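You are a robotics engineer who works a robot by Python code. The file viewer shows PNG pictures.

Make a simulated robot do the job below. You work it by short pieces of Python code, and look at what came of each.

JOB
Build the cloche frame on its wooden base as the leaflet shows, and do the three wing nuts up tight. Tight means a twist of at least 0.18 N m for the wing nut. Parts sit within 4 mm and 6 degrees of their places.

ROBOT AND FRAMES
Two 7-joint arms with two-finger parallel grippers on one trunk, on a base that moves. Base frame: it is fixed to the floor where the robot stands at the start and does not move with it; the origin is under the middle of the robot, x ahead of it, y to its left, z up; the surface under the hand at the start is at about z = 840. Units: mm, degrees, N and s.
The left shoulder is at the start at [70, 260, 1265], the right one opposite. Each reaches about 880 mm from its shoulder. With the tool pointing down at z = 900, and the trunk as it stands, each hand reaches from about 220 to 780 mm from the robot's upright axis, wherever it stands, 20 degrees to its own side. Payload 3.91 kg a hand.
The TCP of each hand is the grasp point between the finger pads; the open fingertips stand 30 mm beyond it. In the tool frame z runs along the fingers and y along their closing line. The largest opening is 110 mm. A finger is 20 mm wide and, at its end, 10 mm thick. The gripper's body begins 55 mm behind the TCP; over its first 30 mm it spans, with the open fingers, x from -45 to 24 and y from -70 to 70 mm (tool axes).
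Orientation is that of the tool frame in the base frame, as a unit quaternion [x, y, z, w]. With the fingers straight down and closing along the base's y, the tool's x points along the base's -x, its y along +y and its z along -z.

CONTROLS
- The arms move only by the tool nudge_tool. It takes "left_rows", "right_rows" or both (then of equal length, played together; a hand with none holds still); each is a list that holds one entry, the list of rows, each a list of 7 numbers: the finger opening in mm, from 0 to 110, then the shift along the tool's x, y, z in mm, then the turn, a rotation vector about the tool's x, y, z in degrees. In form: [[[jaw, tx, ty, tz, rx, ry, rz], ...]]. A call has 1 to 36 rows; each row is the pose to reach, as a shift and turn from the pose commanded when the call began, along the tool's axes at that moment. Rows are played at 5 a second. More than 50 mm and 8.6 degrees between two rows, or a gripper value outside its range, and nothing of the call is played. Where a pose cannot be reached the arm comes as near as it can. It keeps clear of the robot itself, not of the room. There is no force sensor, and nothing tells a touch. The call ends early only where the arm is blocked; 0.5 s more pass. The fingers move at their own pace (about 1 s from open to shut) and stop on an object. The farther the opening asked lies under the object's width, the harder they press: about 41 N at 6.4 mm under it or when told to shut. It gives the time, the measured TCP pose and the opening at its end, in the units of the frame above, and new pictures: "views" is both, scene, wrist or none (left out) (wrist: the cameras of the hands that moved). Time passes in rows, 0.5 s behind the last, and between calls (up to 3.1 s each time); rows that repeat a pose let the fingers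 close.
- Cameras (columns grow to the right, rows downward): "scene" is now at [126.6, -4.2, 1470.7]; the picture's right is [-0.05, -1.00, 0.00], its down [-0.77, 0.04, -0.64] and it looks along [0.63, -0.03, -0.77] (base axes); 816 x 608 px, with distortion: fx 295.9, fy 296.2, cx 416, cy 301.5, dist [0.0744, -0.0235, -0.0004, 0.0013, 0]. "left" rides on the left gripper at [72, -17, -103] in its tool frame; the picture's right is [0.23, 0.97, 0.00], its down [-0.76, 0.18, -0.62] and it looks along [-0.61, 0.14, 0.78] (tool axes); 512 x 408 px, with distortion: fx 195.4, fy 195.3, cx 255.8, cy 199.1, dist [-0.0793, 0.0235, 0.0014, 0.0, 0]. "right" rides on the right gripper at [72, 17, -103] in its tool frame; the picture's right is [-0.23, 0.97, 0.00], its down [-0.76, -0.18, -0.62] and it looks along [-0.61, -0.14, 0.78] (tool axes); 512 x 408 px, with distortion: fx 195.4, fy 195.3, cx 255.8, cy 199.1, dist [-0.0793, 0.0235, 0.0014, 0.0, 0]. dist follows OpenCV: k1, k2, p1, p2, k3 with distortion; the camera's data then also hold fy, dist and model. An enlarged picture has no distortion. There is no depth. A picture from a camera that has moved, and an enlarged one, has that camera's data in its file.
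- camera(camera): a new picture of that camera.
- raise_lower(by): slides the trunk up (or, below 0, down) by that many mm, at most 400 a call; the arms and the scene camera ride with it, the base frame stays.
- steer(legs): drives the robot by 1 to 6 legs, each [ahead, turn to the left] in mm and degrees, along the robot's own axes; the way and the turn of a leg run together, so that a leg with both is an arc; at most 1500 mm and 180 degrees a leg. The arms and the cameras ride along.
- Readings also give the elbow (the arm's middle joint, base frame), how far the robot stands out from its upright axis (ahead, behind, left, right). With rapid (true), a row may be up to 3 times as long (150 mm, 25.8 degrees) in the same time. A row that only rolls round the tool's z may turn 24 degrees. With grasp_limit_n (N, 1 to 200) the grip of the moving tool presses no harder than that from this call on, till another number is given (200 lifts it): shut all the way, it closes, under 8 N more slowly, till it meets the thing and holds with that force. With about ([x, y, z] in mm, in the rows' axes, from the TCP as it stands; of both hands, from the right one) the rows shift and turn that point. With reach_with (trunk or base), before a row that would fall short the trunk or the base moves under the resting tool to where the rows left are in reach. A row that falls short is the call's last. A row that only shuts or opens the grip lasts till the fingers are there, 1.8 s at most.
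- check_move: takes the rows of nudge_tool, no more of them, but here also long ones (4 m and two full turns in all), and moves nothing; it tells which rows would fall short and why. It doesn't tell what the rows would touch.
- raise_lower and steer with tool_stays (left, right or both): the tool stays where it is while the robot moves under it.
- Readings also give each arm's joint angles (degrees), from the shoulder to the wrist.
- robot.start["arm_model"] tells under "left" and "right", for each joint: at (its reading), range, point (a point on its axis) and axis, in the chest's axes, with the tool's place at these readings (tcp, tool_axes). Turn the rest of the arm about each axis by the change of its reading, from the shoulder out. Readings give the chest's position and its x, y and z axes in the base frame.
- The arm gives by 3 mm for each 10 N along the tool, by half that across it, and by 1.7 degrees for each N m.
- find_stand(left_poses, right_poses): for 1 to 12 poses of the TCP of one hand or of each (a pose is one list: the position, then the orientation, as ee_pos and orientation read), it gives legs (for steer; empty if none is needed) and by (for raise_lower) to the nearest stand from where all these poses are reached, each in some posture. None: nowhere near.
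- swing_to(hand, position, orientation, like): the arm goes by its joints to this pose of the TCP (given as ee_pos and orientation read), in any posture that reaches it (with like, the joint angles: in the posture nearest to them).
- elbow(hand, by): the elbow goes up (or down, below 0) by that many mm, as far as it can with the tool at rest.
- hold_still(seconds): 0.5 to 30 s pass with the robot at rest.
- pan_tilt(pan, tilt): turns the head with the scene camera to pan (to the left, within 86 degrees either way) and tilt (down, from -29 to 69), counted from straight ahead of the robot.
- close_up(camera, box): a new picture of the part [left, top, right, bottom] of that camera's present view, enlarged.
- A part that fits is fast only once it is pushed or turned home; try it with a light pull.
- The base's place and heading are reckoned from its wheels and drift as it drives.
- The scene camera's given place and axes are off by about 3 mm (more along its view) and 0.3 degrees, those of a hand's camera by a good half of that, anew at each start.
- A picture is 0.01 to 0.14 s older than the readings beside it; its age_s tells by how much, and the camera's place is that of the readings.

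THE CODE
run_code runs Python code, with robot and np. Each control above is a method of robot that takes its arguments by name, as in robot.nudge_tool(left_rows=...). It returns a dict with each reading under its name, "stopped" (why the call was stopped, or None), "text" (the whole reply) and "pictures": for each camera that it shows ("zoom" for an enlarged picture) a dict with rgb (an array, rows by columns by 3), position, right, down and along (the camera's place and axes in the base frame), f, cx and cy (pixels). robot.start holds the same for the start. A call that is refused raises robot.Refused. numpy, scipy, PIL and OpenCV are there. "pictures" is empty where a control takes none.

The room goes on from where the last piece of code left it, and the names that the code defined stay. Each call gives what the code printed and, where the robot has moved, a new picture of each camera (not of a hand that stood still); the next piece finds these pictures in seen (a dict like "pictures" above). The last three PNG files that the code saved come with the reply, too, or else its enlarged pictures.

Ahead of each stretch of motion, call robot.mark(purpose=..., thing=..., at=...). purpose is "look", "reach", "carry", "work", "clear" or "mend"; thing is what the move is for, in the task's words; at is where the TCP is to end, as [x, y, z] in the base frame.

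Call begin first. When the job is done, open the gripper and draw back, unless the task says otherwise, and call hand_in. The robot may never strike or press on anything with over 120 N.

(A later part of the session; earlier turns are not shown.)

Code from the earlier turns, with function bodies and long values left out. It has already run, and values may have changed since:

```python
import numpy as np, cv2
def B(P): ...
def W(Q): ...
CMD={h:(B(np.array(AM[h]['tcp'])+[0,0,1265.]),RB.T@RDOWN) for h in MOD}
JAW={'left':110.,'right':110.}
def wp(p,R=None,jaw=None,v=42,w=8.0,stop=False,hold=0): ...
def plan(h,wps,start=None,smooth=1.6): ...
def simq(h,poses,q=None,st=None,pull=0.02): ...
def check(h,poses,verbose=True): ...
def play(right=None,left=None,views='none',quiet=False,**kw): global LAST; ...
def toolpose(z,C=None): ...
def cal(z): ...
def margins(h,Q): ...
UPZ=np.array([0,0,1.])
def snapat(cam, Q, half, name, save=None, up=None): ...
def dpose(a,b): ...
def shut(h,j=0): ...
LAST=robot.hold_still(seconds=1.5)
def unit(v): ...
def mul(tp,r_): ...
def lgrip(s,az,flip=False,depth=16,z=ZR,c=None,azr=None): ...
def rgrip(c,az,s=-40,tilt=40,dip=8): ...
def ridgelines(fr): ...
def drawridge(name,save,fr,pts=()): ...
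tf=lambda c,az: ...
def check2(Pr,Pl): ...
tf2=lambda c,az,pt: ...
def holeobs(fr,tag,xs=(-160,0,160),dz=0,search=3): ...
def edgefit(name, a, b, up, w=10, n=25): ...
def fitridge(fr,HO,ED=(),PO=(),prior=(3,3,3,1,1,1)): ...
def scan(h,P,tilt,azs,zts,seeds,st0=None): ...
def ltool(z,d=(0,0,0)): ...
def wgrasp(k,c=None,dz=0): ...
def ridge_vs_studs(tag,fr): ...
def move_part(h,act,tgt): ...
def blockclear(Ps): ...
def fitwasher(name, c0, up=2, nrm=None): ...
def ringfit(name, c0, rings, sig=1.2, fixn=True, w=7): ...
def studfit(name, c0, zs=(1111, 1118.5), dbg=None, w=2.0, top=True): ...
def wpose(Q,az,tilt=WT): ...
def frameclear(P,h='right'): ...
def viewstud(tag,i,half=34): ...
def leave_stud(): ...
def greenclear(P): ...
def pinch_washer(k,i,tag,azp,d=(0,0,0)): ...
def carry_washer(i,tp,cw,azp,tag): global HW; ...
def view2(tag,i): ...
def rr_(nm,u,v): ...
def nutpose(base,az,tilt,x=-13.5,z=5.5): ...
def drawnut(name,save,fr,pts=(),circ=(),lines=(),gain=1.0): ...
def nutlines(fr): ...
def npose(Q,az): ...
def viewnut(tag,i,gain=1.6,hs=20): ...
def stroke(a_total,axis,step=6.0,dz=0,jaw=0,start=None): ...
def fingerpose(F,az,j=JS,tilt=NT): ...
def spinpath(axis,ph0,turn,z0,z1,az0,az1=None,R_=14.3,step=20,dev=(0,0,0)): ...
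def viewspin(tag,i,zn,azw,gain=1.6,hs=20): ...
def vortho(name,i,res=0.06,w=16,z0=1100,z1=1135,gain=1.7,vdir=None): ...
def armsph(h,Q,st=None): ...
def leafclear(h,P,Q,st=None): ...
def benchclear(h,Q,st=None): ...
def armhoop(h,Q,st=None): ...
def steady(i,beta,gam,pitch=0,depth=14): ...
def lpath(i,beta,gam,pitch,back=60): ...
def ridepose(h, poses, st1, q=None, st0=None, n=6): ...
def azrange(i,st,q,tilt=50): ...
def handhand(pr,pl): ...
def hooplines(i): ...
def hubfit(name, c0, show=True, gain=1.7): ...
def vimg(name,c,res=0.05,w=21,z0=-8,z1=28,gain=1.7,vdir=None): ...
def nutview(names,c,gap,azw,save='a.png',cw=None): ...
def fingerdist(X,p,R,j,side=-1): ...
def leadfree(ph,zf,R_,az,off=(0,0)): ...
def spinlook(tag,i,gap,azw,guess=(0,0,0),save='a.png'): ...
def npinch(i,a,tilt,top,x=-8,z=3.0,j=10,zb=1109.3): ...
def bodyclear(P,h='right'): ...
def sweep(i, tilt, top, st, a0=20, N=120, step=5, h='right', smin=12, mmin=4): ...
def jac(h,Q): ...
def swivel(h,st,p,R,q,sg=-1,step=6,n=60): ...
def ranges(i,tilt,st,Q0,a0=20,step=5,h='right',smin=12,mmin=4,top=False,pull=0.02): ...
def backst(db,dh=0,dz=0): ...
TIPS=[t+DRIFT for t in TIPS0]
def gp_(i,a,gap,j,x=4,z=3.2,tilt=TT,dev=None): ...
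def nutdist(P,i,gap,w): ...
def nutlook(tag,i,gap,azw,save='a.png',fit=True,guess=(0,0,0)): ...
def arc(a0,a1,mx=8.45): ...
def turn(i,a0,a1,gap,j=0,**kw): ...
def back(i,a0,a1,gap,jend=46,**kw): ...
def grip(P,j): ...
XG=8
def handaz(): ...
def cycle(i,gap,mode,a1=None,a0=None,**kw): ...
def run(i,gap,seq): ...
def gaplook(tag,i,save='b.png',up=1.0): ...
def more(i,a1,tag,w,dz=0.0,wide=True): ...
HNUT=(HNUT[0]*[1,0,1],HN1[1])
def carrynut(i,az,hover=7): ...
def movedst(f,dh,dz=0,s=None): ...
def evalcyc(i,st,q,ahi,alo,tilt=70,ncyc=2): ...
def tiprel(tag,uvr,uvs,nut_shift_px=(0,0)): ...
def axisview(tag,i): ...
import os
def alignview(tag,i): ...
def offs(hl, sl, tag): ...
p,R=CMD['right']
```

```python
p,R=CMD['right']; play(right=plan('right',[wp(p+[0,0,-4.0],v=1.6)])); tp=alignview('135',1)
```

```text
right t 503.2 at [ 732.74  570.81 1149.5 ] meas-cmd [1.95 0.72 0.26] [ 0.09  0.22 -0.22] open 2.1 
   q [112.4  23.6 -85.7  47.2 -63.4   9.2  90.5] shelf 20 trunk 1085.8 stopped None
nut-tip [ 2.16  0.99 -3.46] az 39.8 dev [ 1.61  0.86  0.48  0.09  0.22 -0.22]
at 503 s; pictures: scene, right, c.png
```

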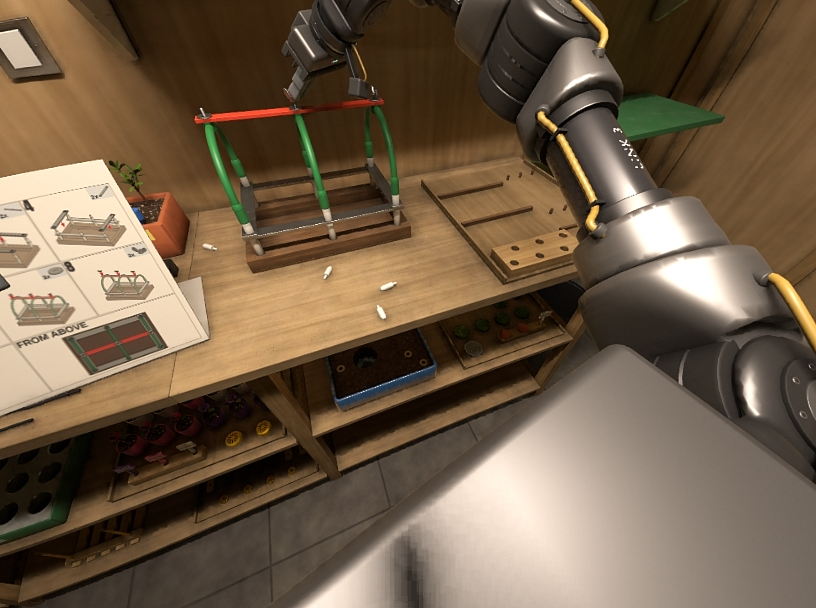

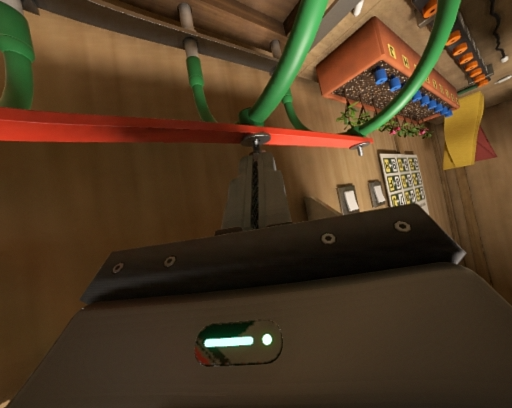

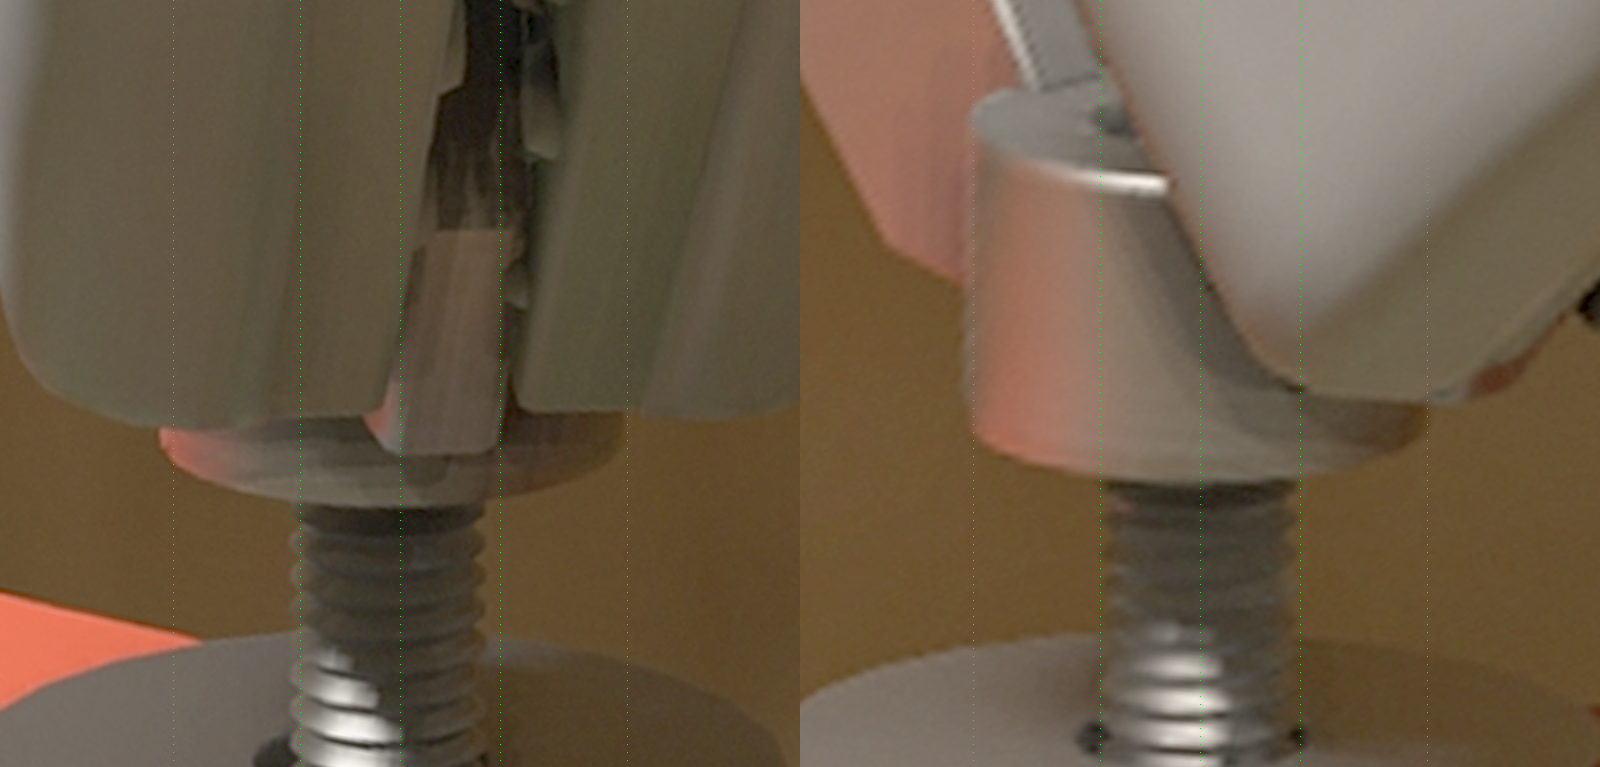

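```python
p,R=CMD['right']; play(right=plan('right',[wp(p+[0,0,-6.3],v=2.6)]))
z=snapat('right',TIPS[1]-UPZ*5,36,'r136'); tp=toolpose(z); fr=mul(tp,HNUT); snapat('scene',TIPS[1]-UPZ*3,16,'s136'); print(fr[0].round(2),dpose(tp,CMD['right']).round(2))
nutview(['r136','s136'],np.r_[fr[0][:2],1109.3],3.9,40)
```

```text
right t 504.2 at [ 732.46  570.71 1146.4 ] meas-cmd [1.67 0.61 3.46] [ 0.09  0.22 -0.22] open 2.1 
   q [111.8  24.2 -85.2  48.4 -63.1   8.5  90.8] shelf 22 trunk 1085.8 stopped None
[ 756.35  590.57 1113.84] [ 1.81  0.54  3.03  0.18  0.17 -0.23]
at 504 s; pictures: scene, right, a.png
```

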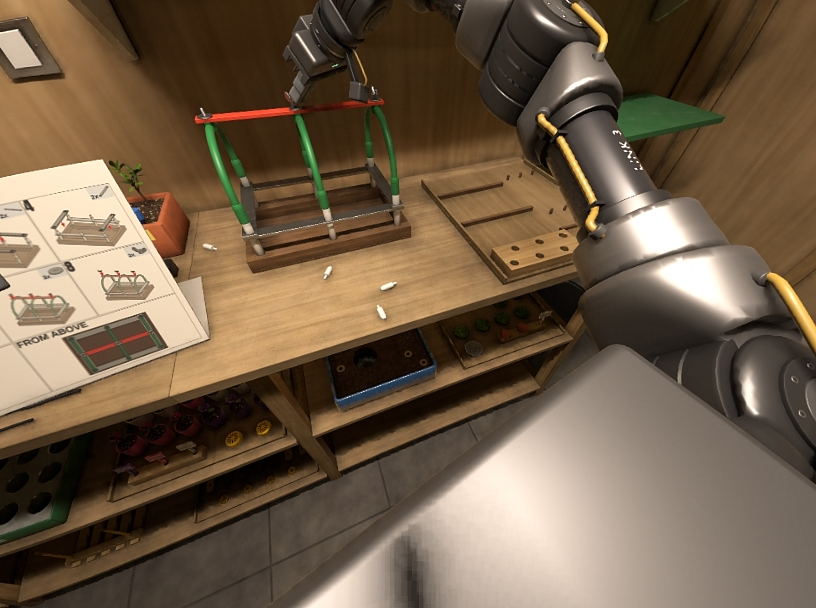

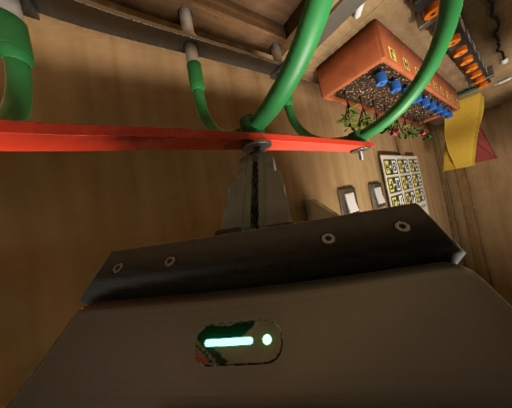

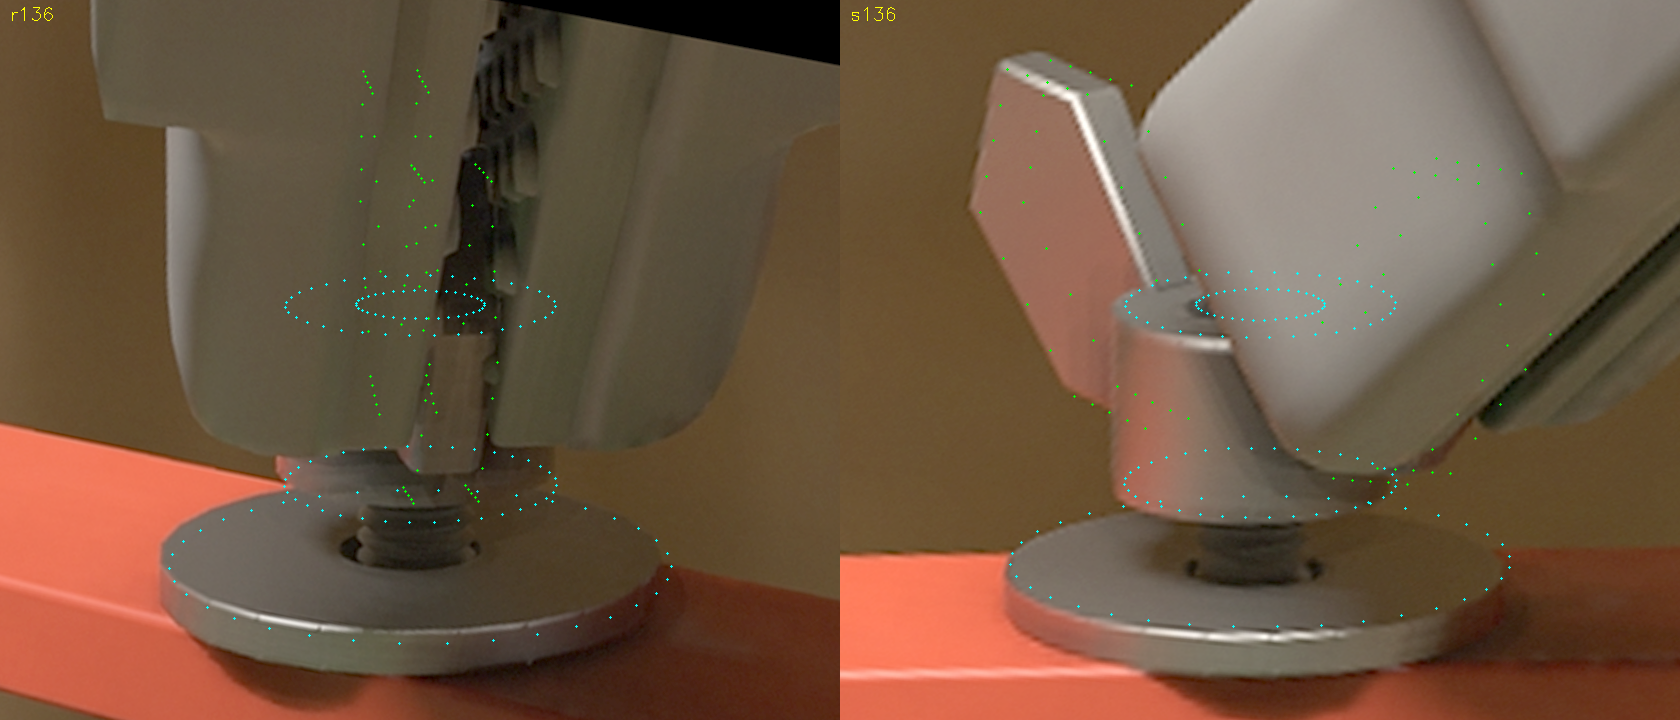

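```python
TIPS[1]=np.array([756.2,590.9,1121.]); ax=mul(CMD['right'],HNUT)[0]; print(ax)
St=stroke(-64,ax,step=6.8,dz=0); n=len(St); St=[(p+np.array([0.6,0.0,1.0])*(k+1)/n,R,j) for k,(p,R,j) in enumerate(St)]
Q,E,S=simq('right',St); print(n,E.max(),S.min(),Q[-1].round()); check('right',St)
robot.mark(purpose='work',thing='wing nut',at=[float(x) for x in W(St[-1][0])])
play(right=St)
z=snapat('right',TIPS[1]-UPZ*5,36,'r137'); tp=toolpose(z); fr=mul(tp,HNUT); snapat('scene',TIPS[1]-UPZ*3,16,'s137'); print(fr[0].round(2),dpose(tp,CMD['right']).round(2))
nutview(['r137','s137'],np.r_[fr[0][:2],1109.3],3.8,-24)
```

```text
[ 754.55  590.03 1110.82]
11 0.0006744566054572387 30.669383421330508 [113. -10. -72.   3. -71. -46. 121.]
right 11 rows | every row is in reach | sim err 0.0 shelf min 31 at 0 q [113. -10. -72.   3. -71. -46. 121.]
right t 507.1 at [ 728.72  603.28 1145.2 ] meas-cmd [1.9  0.64 1.26] [ 0.18 -0.08  0.22] open 2.1 
   q [112.6  -9.1 -69.8   4.4 -71.  -48.7 120.1] shelf 42 trunk 1086.1 stopped None
[ 756.76  590.2  1113.51] [ 1.5  -0.04  1.68  0.23 -0.12  0.18]
at 507 s; pictures: scene, right, a.png
```

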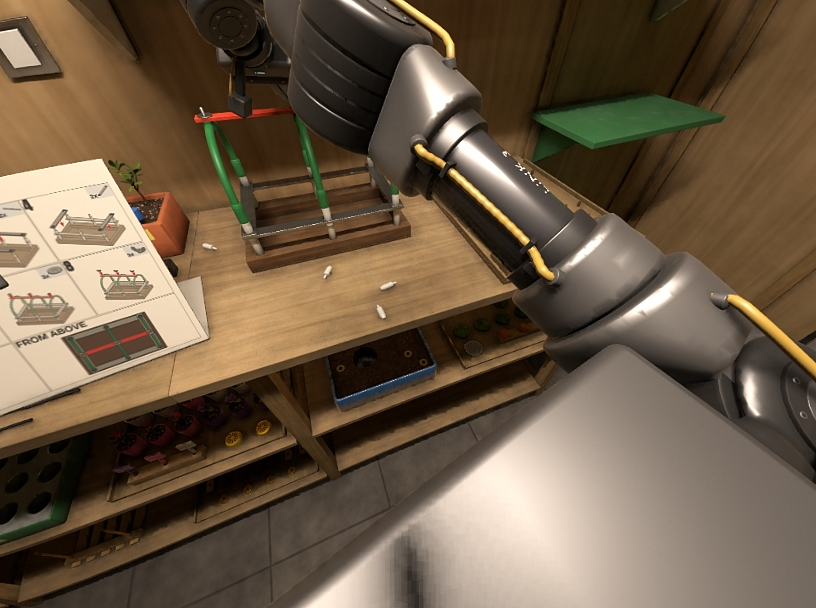

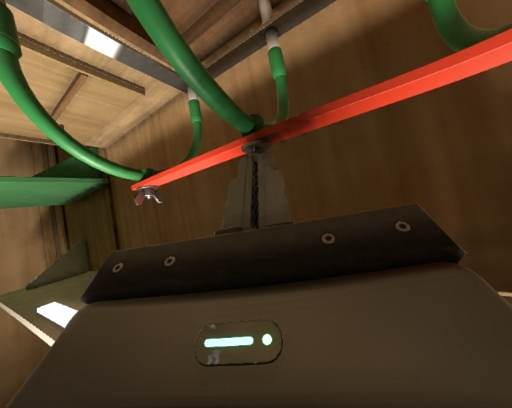

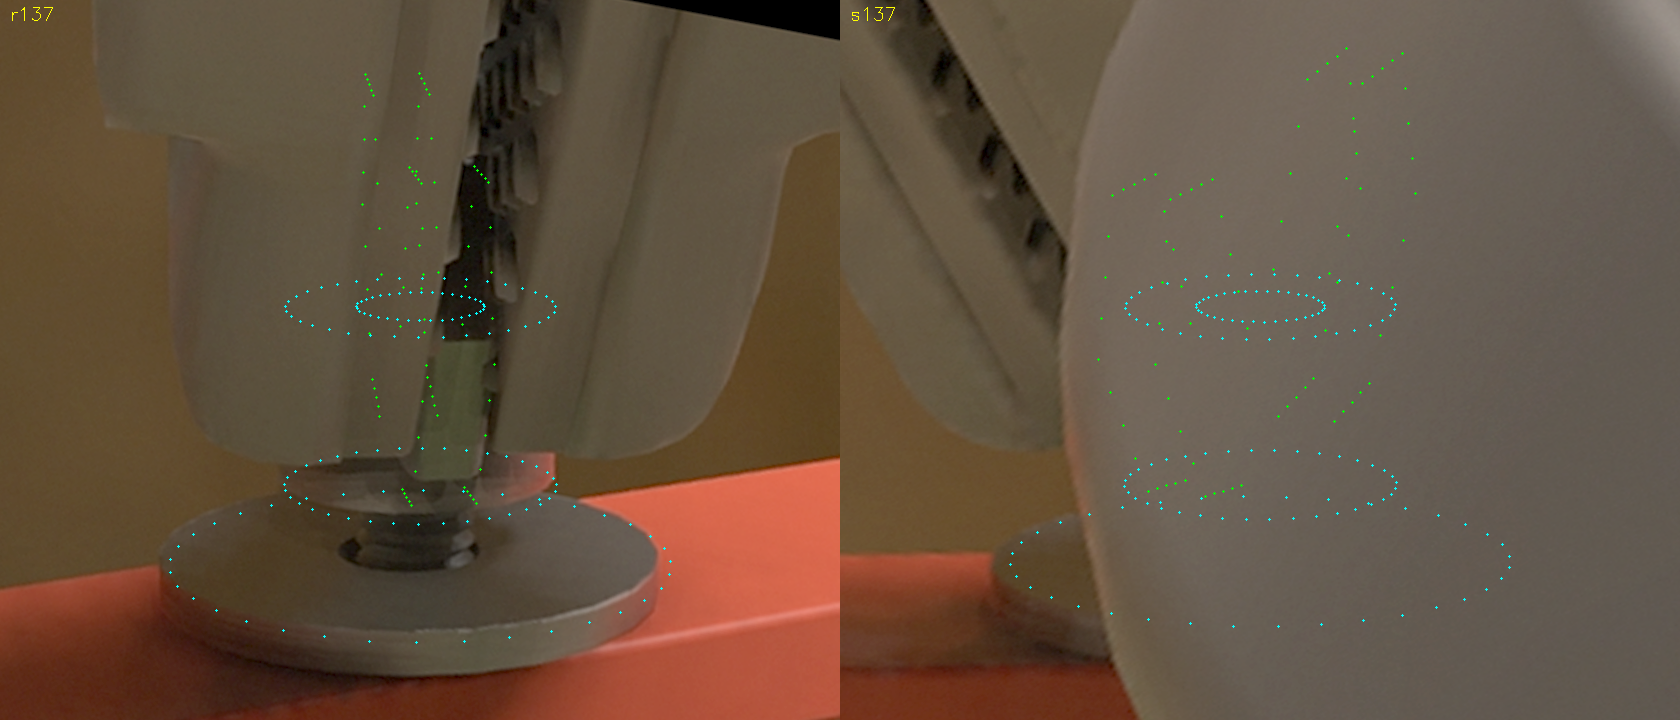

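```python
DEV=np.array([1.1,0.5,0.4]); GAP=3.5; A_HI=62; TIPS[1]=np.array([756.3,590.8,1121.])
W_=[wp(*gp_(1,8,GAP,46,x=-2,z=4,tilt=62)),wp(*gp_(1,36,GAP,46,x=6,z=3.5,tilt=69)),wp(*gp_(1,62,GAP,46,x=8))]
JAW_=JAW['right']; JAW['right']=46; P=plan('right',W_); JAW['right']=JAW_; P=shut('right',46)+P
Q,E,S=simq('right',P); print(len(P),E.max(),S.min(),margins('right',Q).round(),Q[-1].round(),nutdist(P,1,GAP,-24).round(1),bodyclear(P).round()); check('right',P)
robot.mark(purpose='work',thing='wing nut',at=[float(x) for x in W(P[-1][0])])
play(right=P); c,tp=nutlook('138',1,GAP,-24,fit=False)
z=snapat('scene',np.array([720,500,1090.]),60,'s138w',save='c.png')
```

```text
14 3.294007830610527e-06 41.04334835382734 [58. 15. 68.  4.  3. 66. 36.] [101.  29. -77.  43. -47.  30.  70.] [17.4 17.2 15.9 15.2 14.9 12.4 10.6  8.9  6.6  5.4  4.5  4.   3.9  3.9] [63. 64. 65. 67. 66. 61. 54. 46. 38. 28. 23. 23. 22. 18.]
right 14 rows | every row is in reach | sim err 0.0 shelf min 41 at 13 q [101.  29. -77.  43. -47.  30.  70.]
right t 510.8 at [ 748.4   576.63 1137.4 ] meas-cmd [1.07 1.14 2.14] [ 0.16 -0.02  0.03] open 46.4 
   q [100.8  27.7 -74.   40.9 -50.2  29.3  66.6] shelf 40 trunk 1086.3 stopped None
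hand az 62.0 apex x 8.3 y 0.5 z 4.9 dev [ 0.8   0.91  2.09  0.13 -0.06  0.03]
at 511 s; pictures: scene, right, a.png, c.png
```

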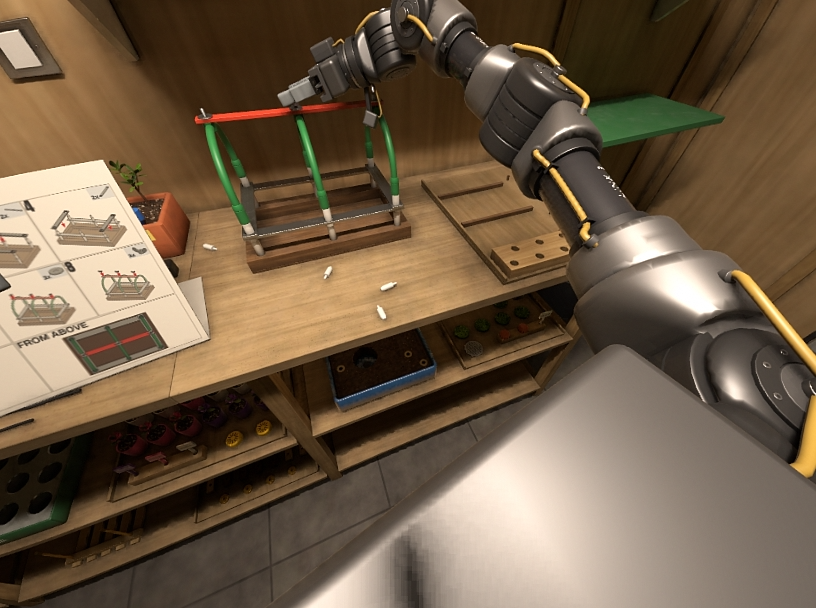

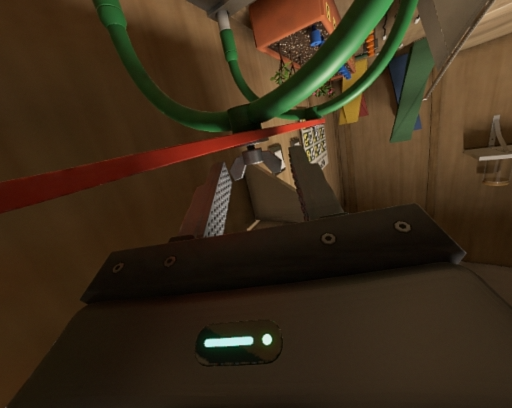

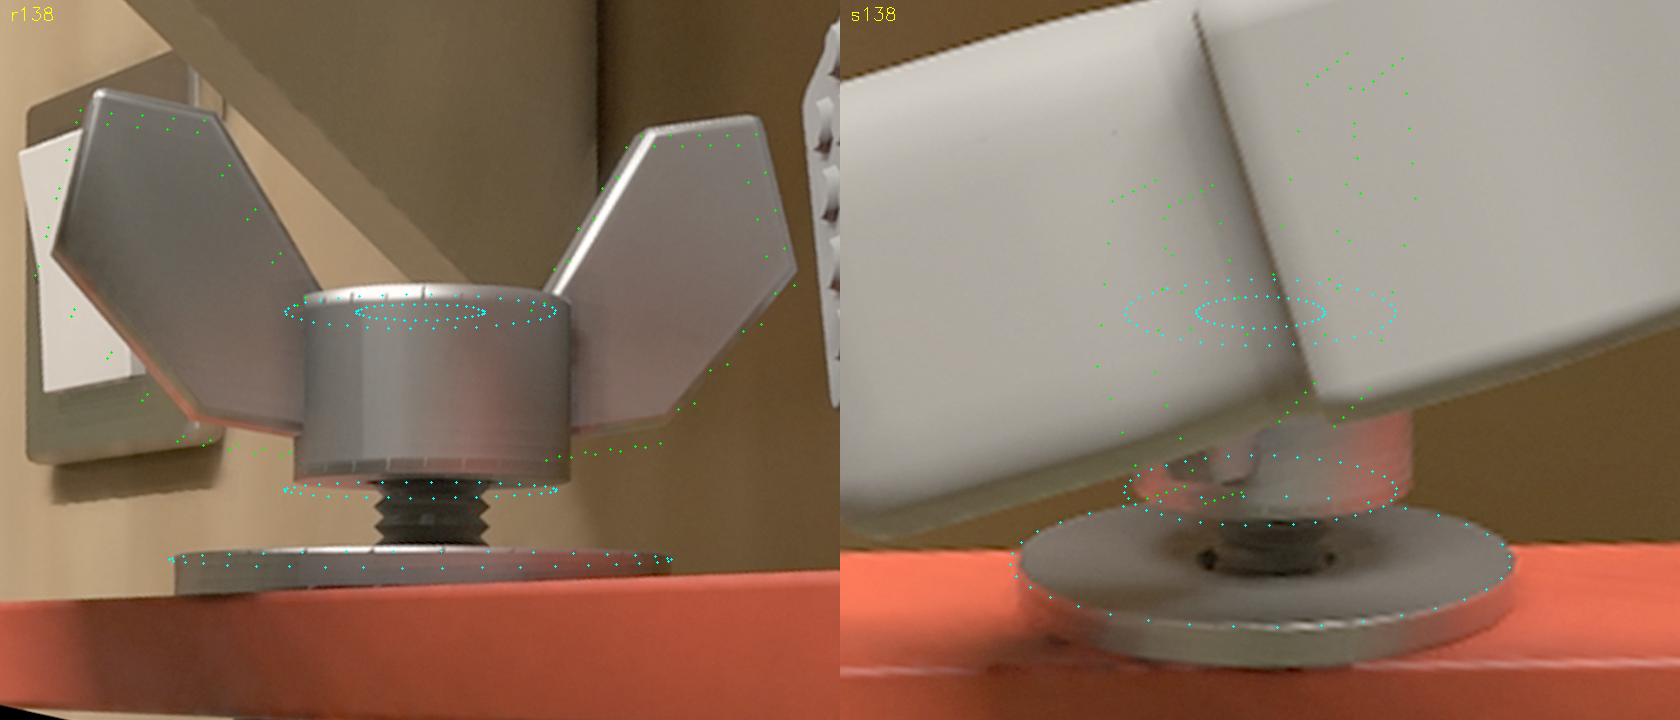

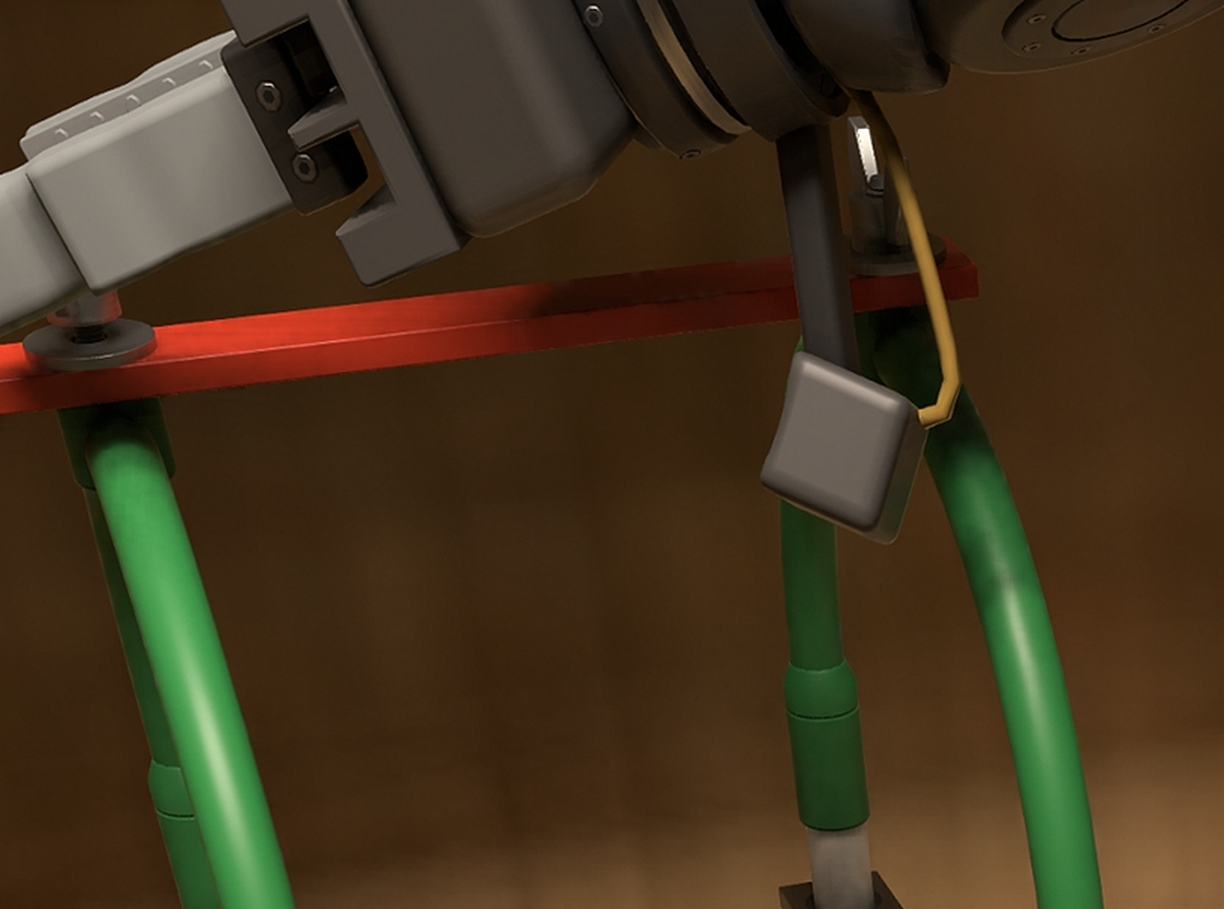

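```python
DEV=np.array([1.0,0.7,0.8])
S1=turn(1,62,-29,GAP,x=XG); P=shut('right',0)+S1; Q,E,S=simq('right',P); assert E.max()<1.5
robot.mark(purpose='work',thing='wing nut',at=[float(x) for x in W(S1[-1][0])])
play(right=P); GAP-=0.25; assert LAST['right_opening']>34
GAP=run(1,GAP,[('hub',-29),('tips',-28),('hub',-29),('tips',-28),('hub',-29)])
c,tp=nutlook('139',1,GAP,-29,fit=False); print(GAP)
```

```text
right t 514.1 at [ 740.95  599.48 1137.3 ] meas-cmd [0.31 1.25 2.7 ] [ 0.15 -0.12  0.22] open 36.0 
   q [100.9   1.2 -66.2  38.7 -70.2 -77.8 134.1] shelf 71 trunk 1087.1 stopped None
hub t 520.7 open 12.9 dev [ 1.2 -1.   1.1  0.2  0.1 -0. ] q [101.   1. -66.  38. -69. -78. 132.] trunk 1085.0 shelf 42
tips t 527.7 open 36.0 dev [ 1.   1.1  1.   0.1 -0.2 -0. ] q [100.   2. -65.  40. -70. -79. 133.] trunk 1085.9 shelf 42
hub t 534.4 open 12.9 dev [ 2.4  0.9  0.2  0.2  0.3 -0. ] q [100.   1. -65.  38. -69. -78. 132.] trunk 1086.4 shelf 42
tips t 541.0 open 36.6 dev [ 0.5 -0.5  2.2  0.1  0.1 -0.1] q [101.   2. -66.  40. -71. -77. 134.] trunk 1084.1 shelf 43
hub t 547.4 open 12.7 dev [ 0.3 -0.   0.5  0.3  0.1 -0.2] q [101.   1. -66.  38. -70. -78. 134.] trunk 1082.8 shelf 43
hand az -29.1 apex x 7.5 y -0.5 z 2.7 dev [ 0.35  0.44  0.41  0.21  0.05 -0.17]
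1.9916666666666667
at 547 s; pictures: scene, right, a.png
```

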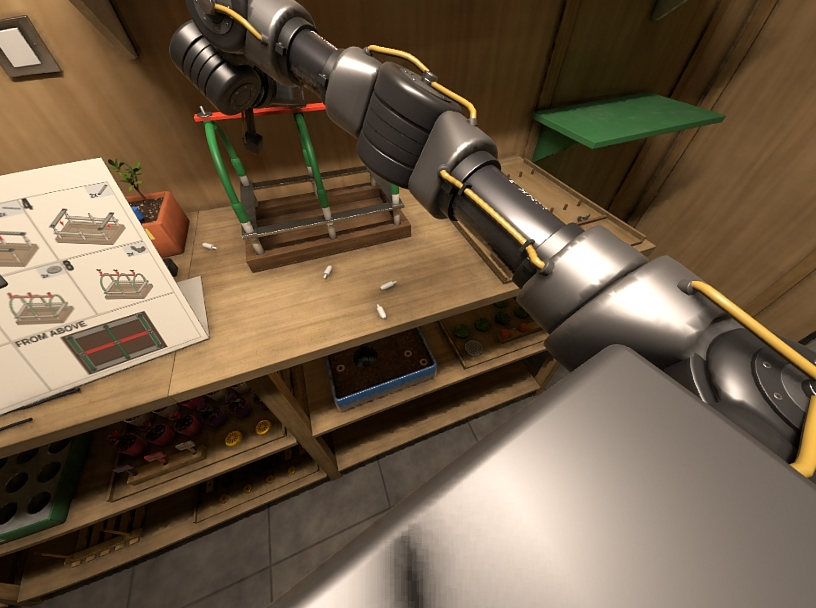

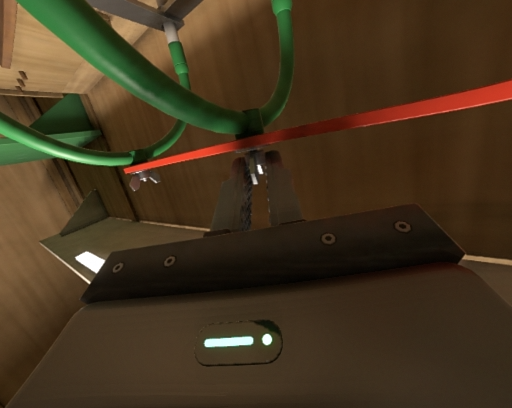

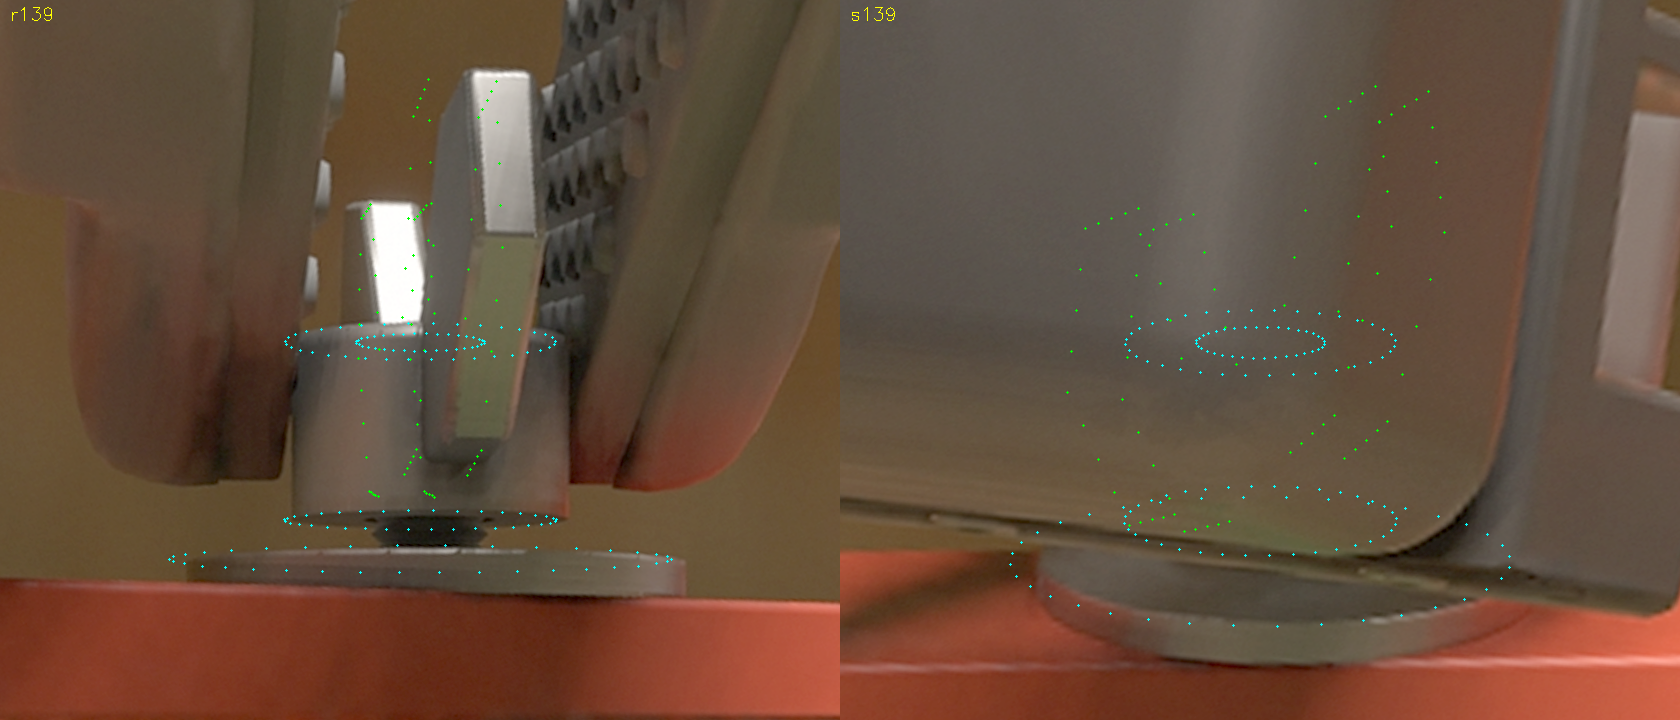

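```python
GAP=run(1,2.0,[('tips',-29),('hub',-29),('tips',-29),('hub',-29),('tips',-29),('hub',-29),('tips',-28)])
c,tp=nutlook('140',1,GAP,62,fit=False); print(GAP)
```

```text
tips t 554.2 open 36.2 dev [ 0.6 -0.   0.8  0.4  0.   0.1] q [100.   2. -65.  40. -69. -79. 132.] trunk 1082.6 shelf 43
hub t 560.9 open 12.4 dev [ 0.3  0.5  1.   0.2  0.2 -0.1] q [100.   1. -64.  39. -69. -79. 132.] trunk 1082.5 shelf 43
tips t 567.6 open 36.4 dev [ 2.9  1.6  0.8 -0.   0.1  0.1] q [100.   2. -65.  39. -68. -79. 132.] trunk 1088.3 shelf 44
hub t 574.3 open 12.4 dev [ 2.6  1.7  1.5 -0.1  0.1 -0.1] q [100.   1. -65.  38. -69. -78. 132.] trunk 1085.6 shelf 44
tips t 582.0 open 36.5 dev [ 2.5  1.2  1.   0.2 -0.1  0.3] q [100.   2. -65.  39. -69. -78. 133.] trunk 1086.4 shelf 44
hub t 589.0 open 12.7 dev [ 0.7  2.5  1.3  0.1 -0.   0. ] q [100.   2. -64.  40. -69. -80. 132.] trunk 1085.0 shelf 44
tips t 595.7 open 36.4 dev [ 0.7  3.   1.2  0.1  0.1 -0. ] q [100.   2. -64.  41. -70. -79. 133.] trunk 1087.8 shelf 44
hand az -28.0 apex x 7.0 y 0.2 z 3.8 dev [0.3  1.3  1.34 0.07 0.18 0.02]
0.2333333333333334
at 596 s; pictures: scene, right, a.png
```

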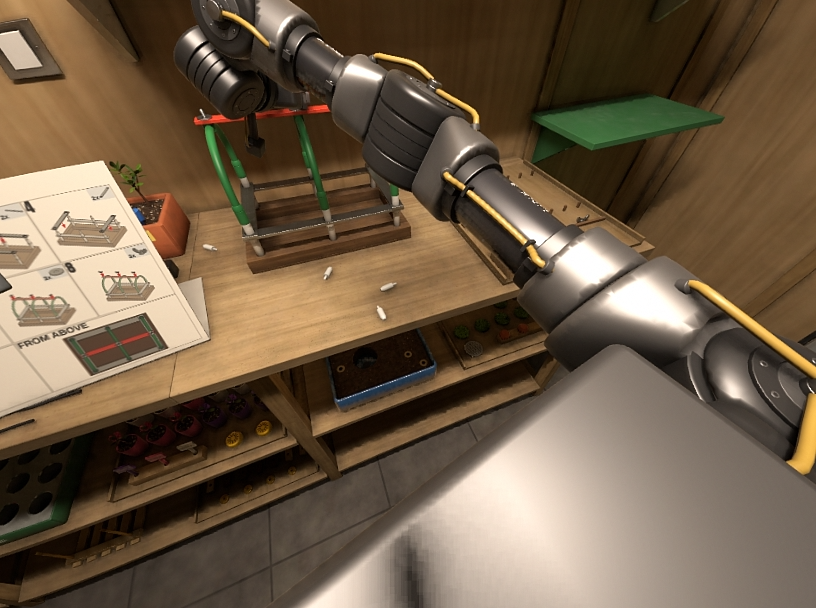

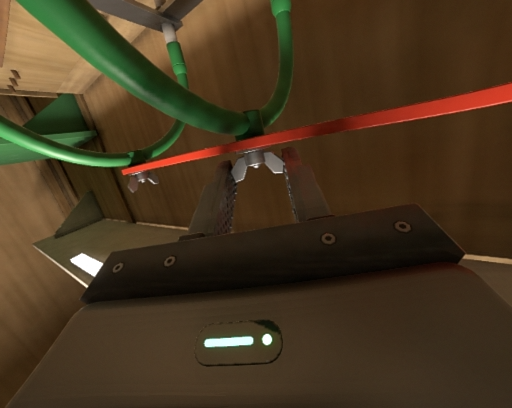

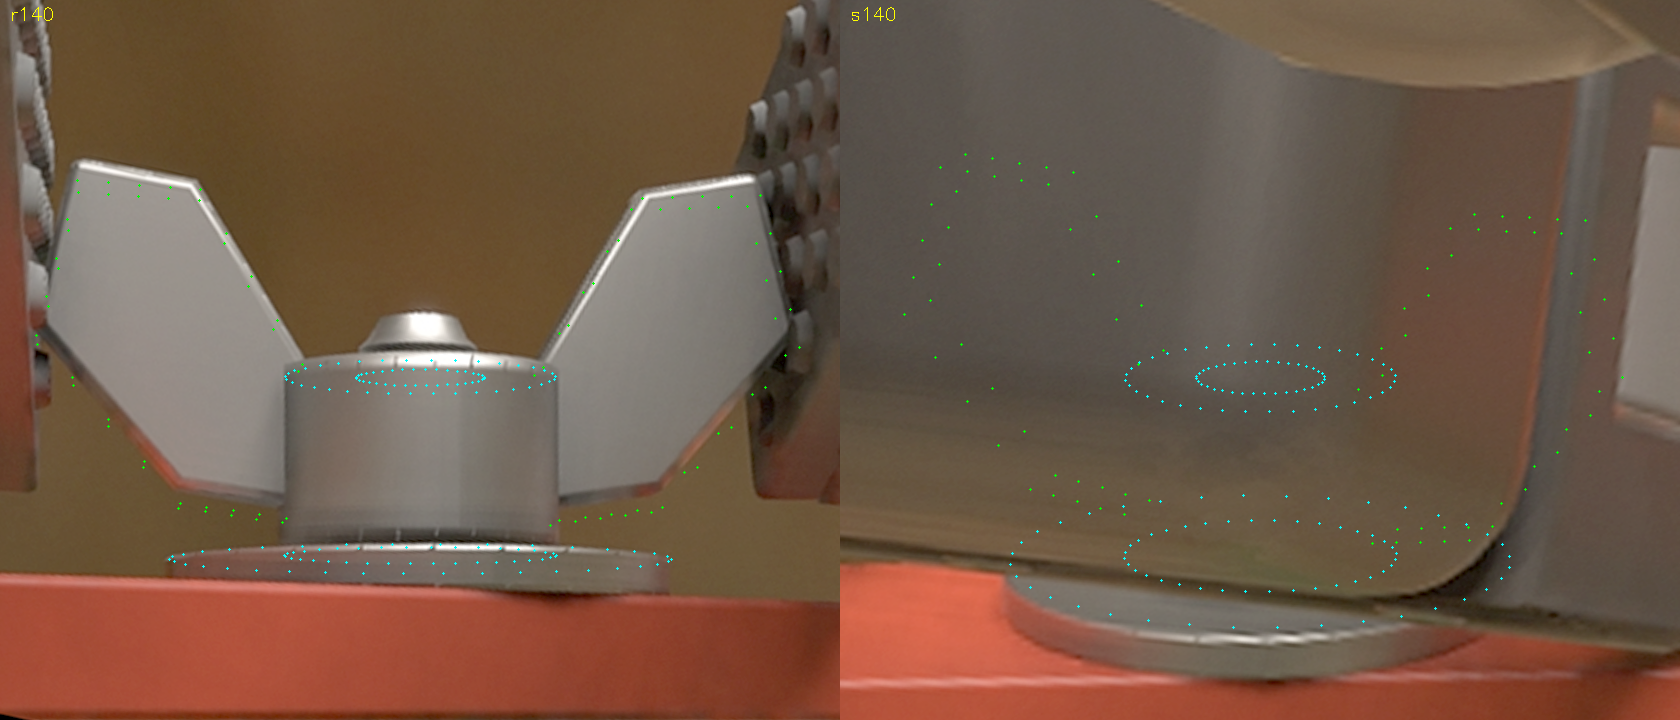

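```python
GAP=run(1,0.25,[('hub',-29)])
robot.mark(purpose='work',thing='wing nut',at=[float(x) for x in W(gp_(1,-28,0.6,0,x=XG)[0])])
o=cycle(1,0.0,'tips',a1=-28,grasp_limit_n=22)
c,tp=nutlook('141',1,0,60,fit=False)
```

```text
hub t 602.4 open 12.6 dev [ 1.2 -0.3  2.9  0.1 -0.   0.2] q [ 99.   2. -63.  41. -69. -80. 131.] trunk 1086.4 shelf 44
tips t 609.4 open 36.6 dev [ 1.9 -0.2  2.7  0.4  0.1  0. ] q [ 99.   3. -63.  42. -69. -80. 131.] trunk 1085.9 shelf 44
hand az -27.7 apex x 8.5 y -0.7 z 5.7 dev [ 1.08 -0.34  3.07  0.39  0.01  0.13]
at 610 s; pictures: scene, a.png
```

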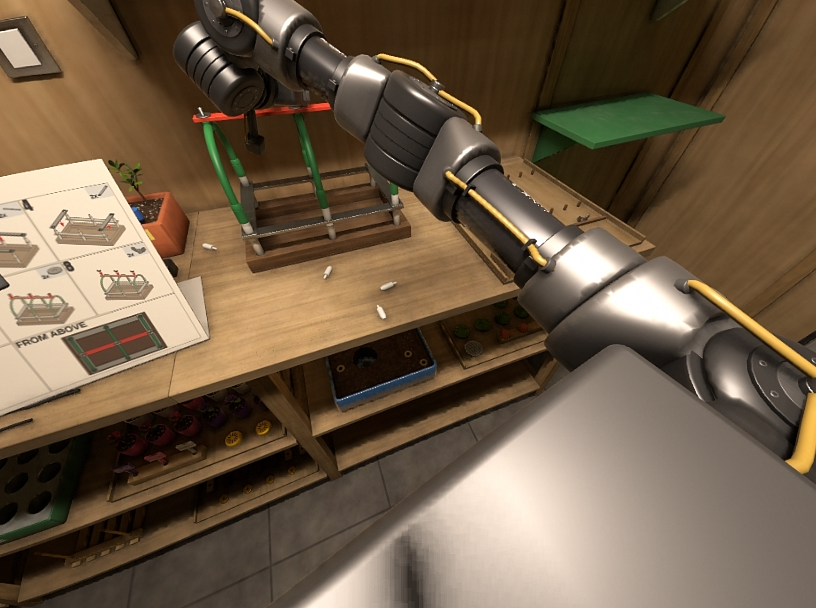

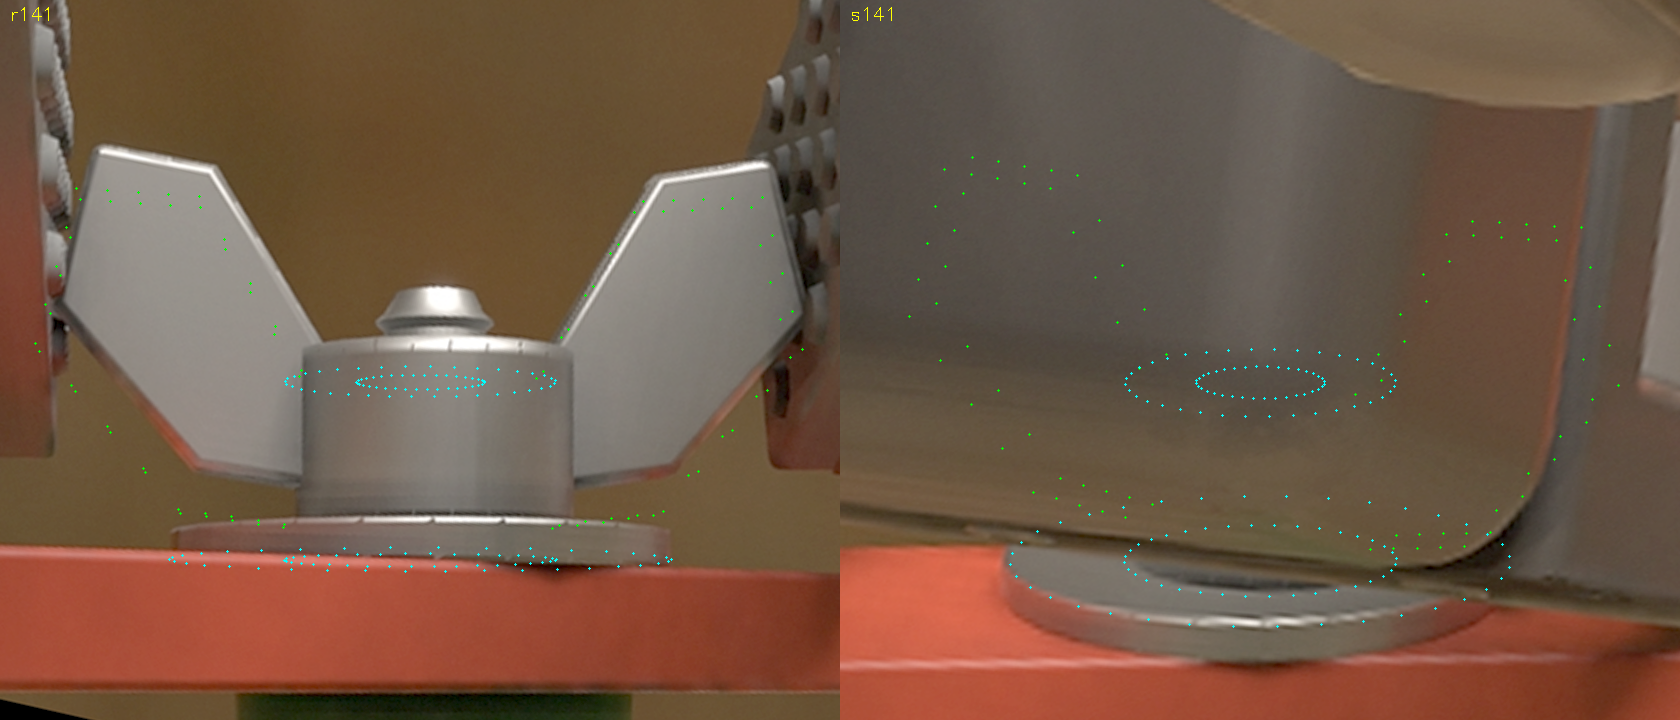

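```python
A_HI=61; DEV=np.array([1.0,0.7,1.0])
robot.mark(purpose='work',thing='wing nut',at=[float(x) for x in W(gp_(1,6,0.6,0,x=XG)[0])])
o=cycle(1,0.0,'hub',a1=6)
c,tp=nutlook('142',1,0.0,22,fit=False)
z=snapat('scene',np.array([755,590,1000.]),115,'s142w',save='c.png')
```

```text
hub t 615.8 open 12.7 dev [1.8 0.1 2.5 0.2 0.  0.3] q [ 96.  25. -66.  74. -57. -51. 114.] trunk 1086.9 shelf 45
hand az 6.3 apex x 8.5 y -0.7 z 4.9 dev [ 1.57 -0.07  2.26  0.27 -0.05  0.21]
at 616 s; pictures: scene, right, a.png, c.png
```

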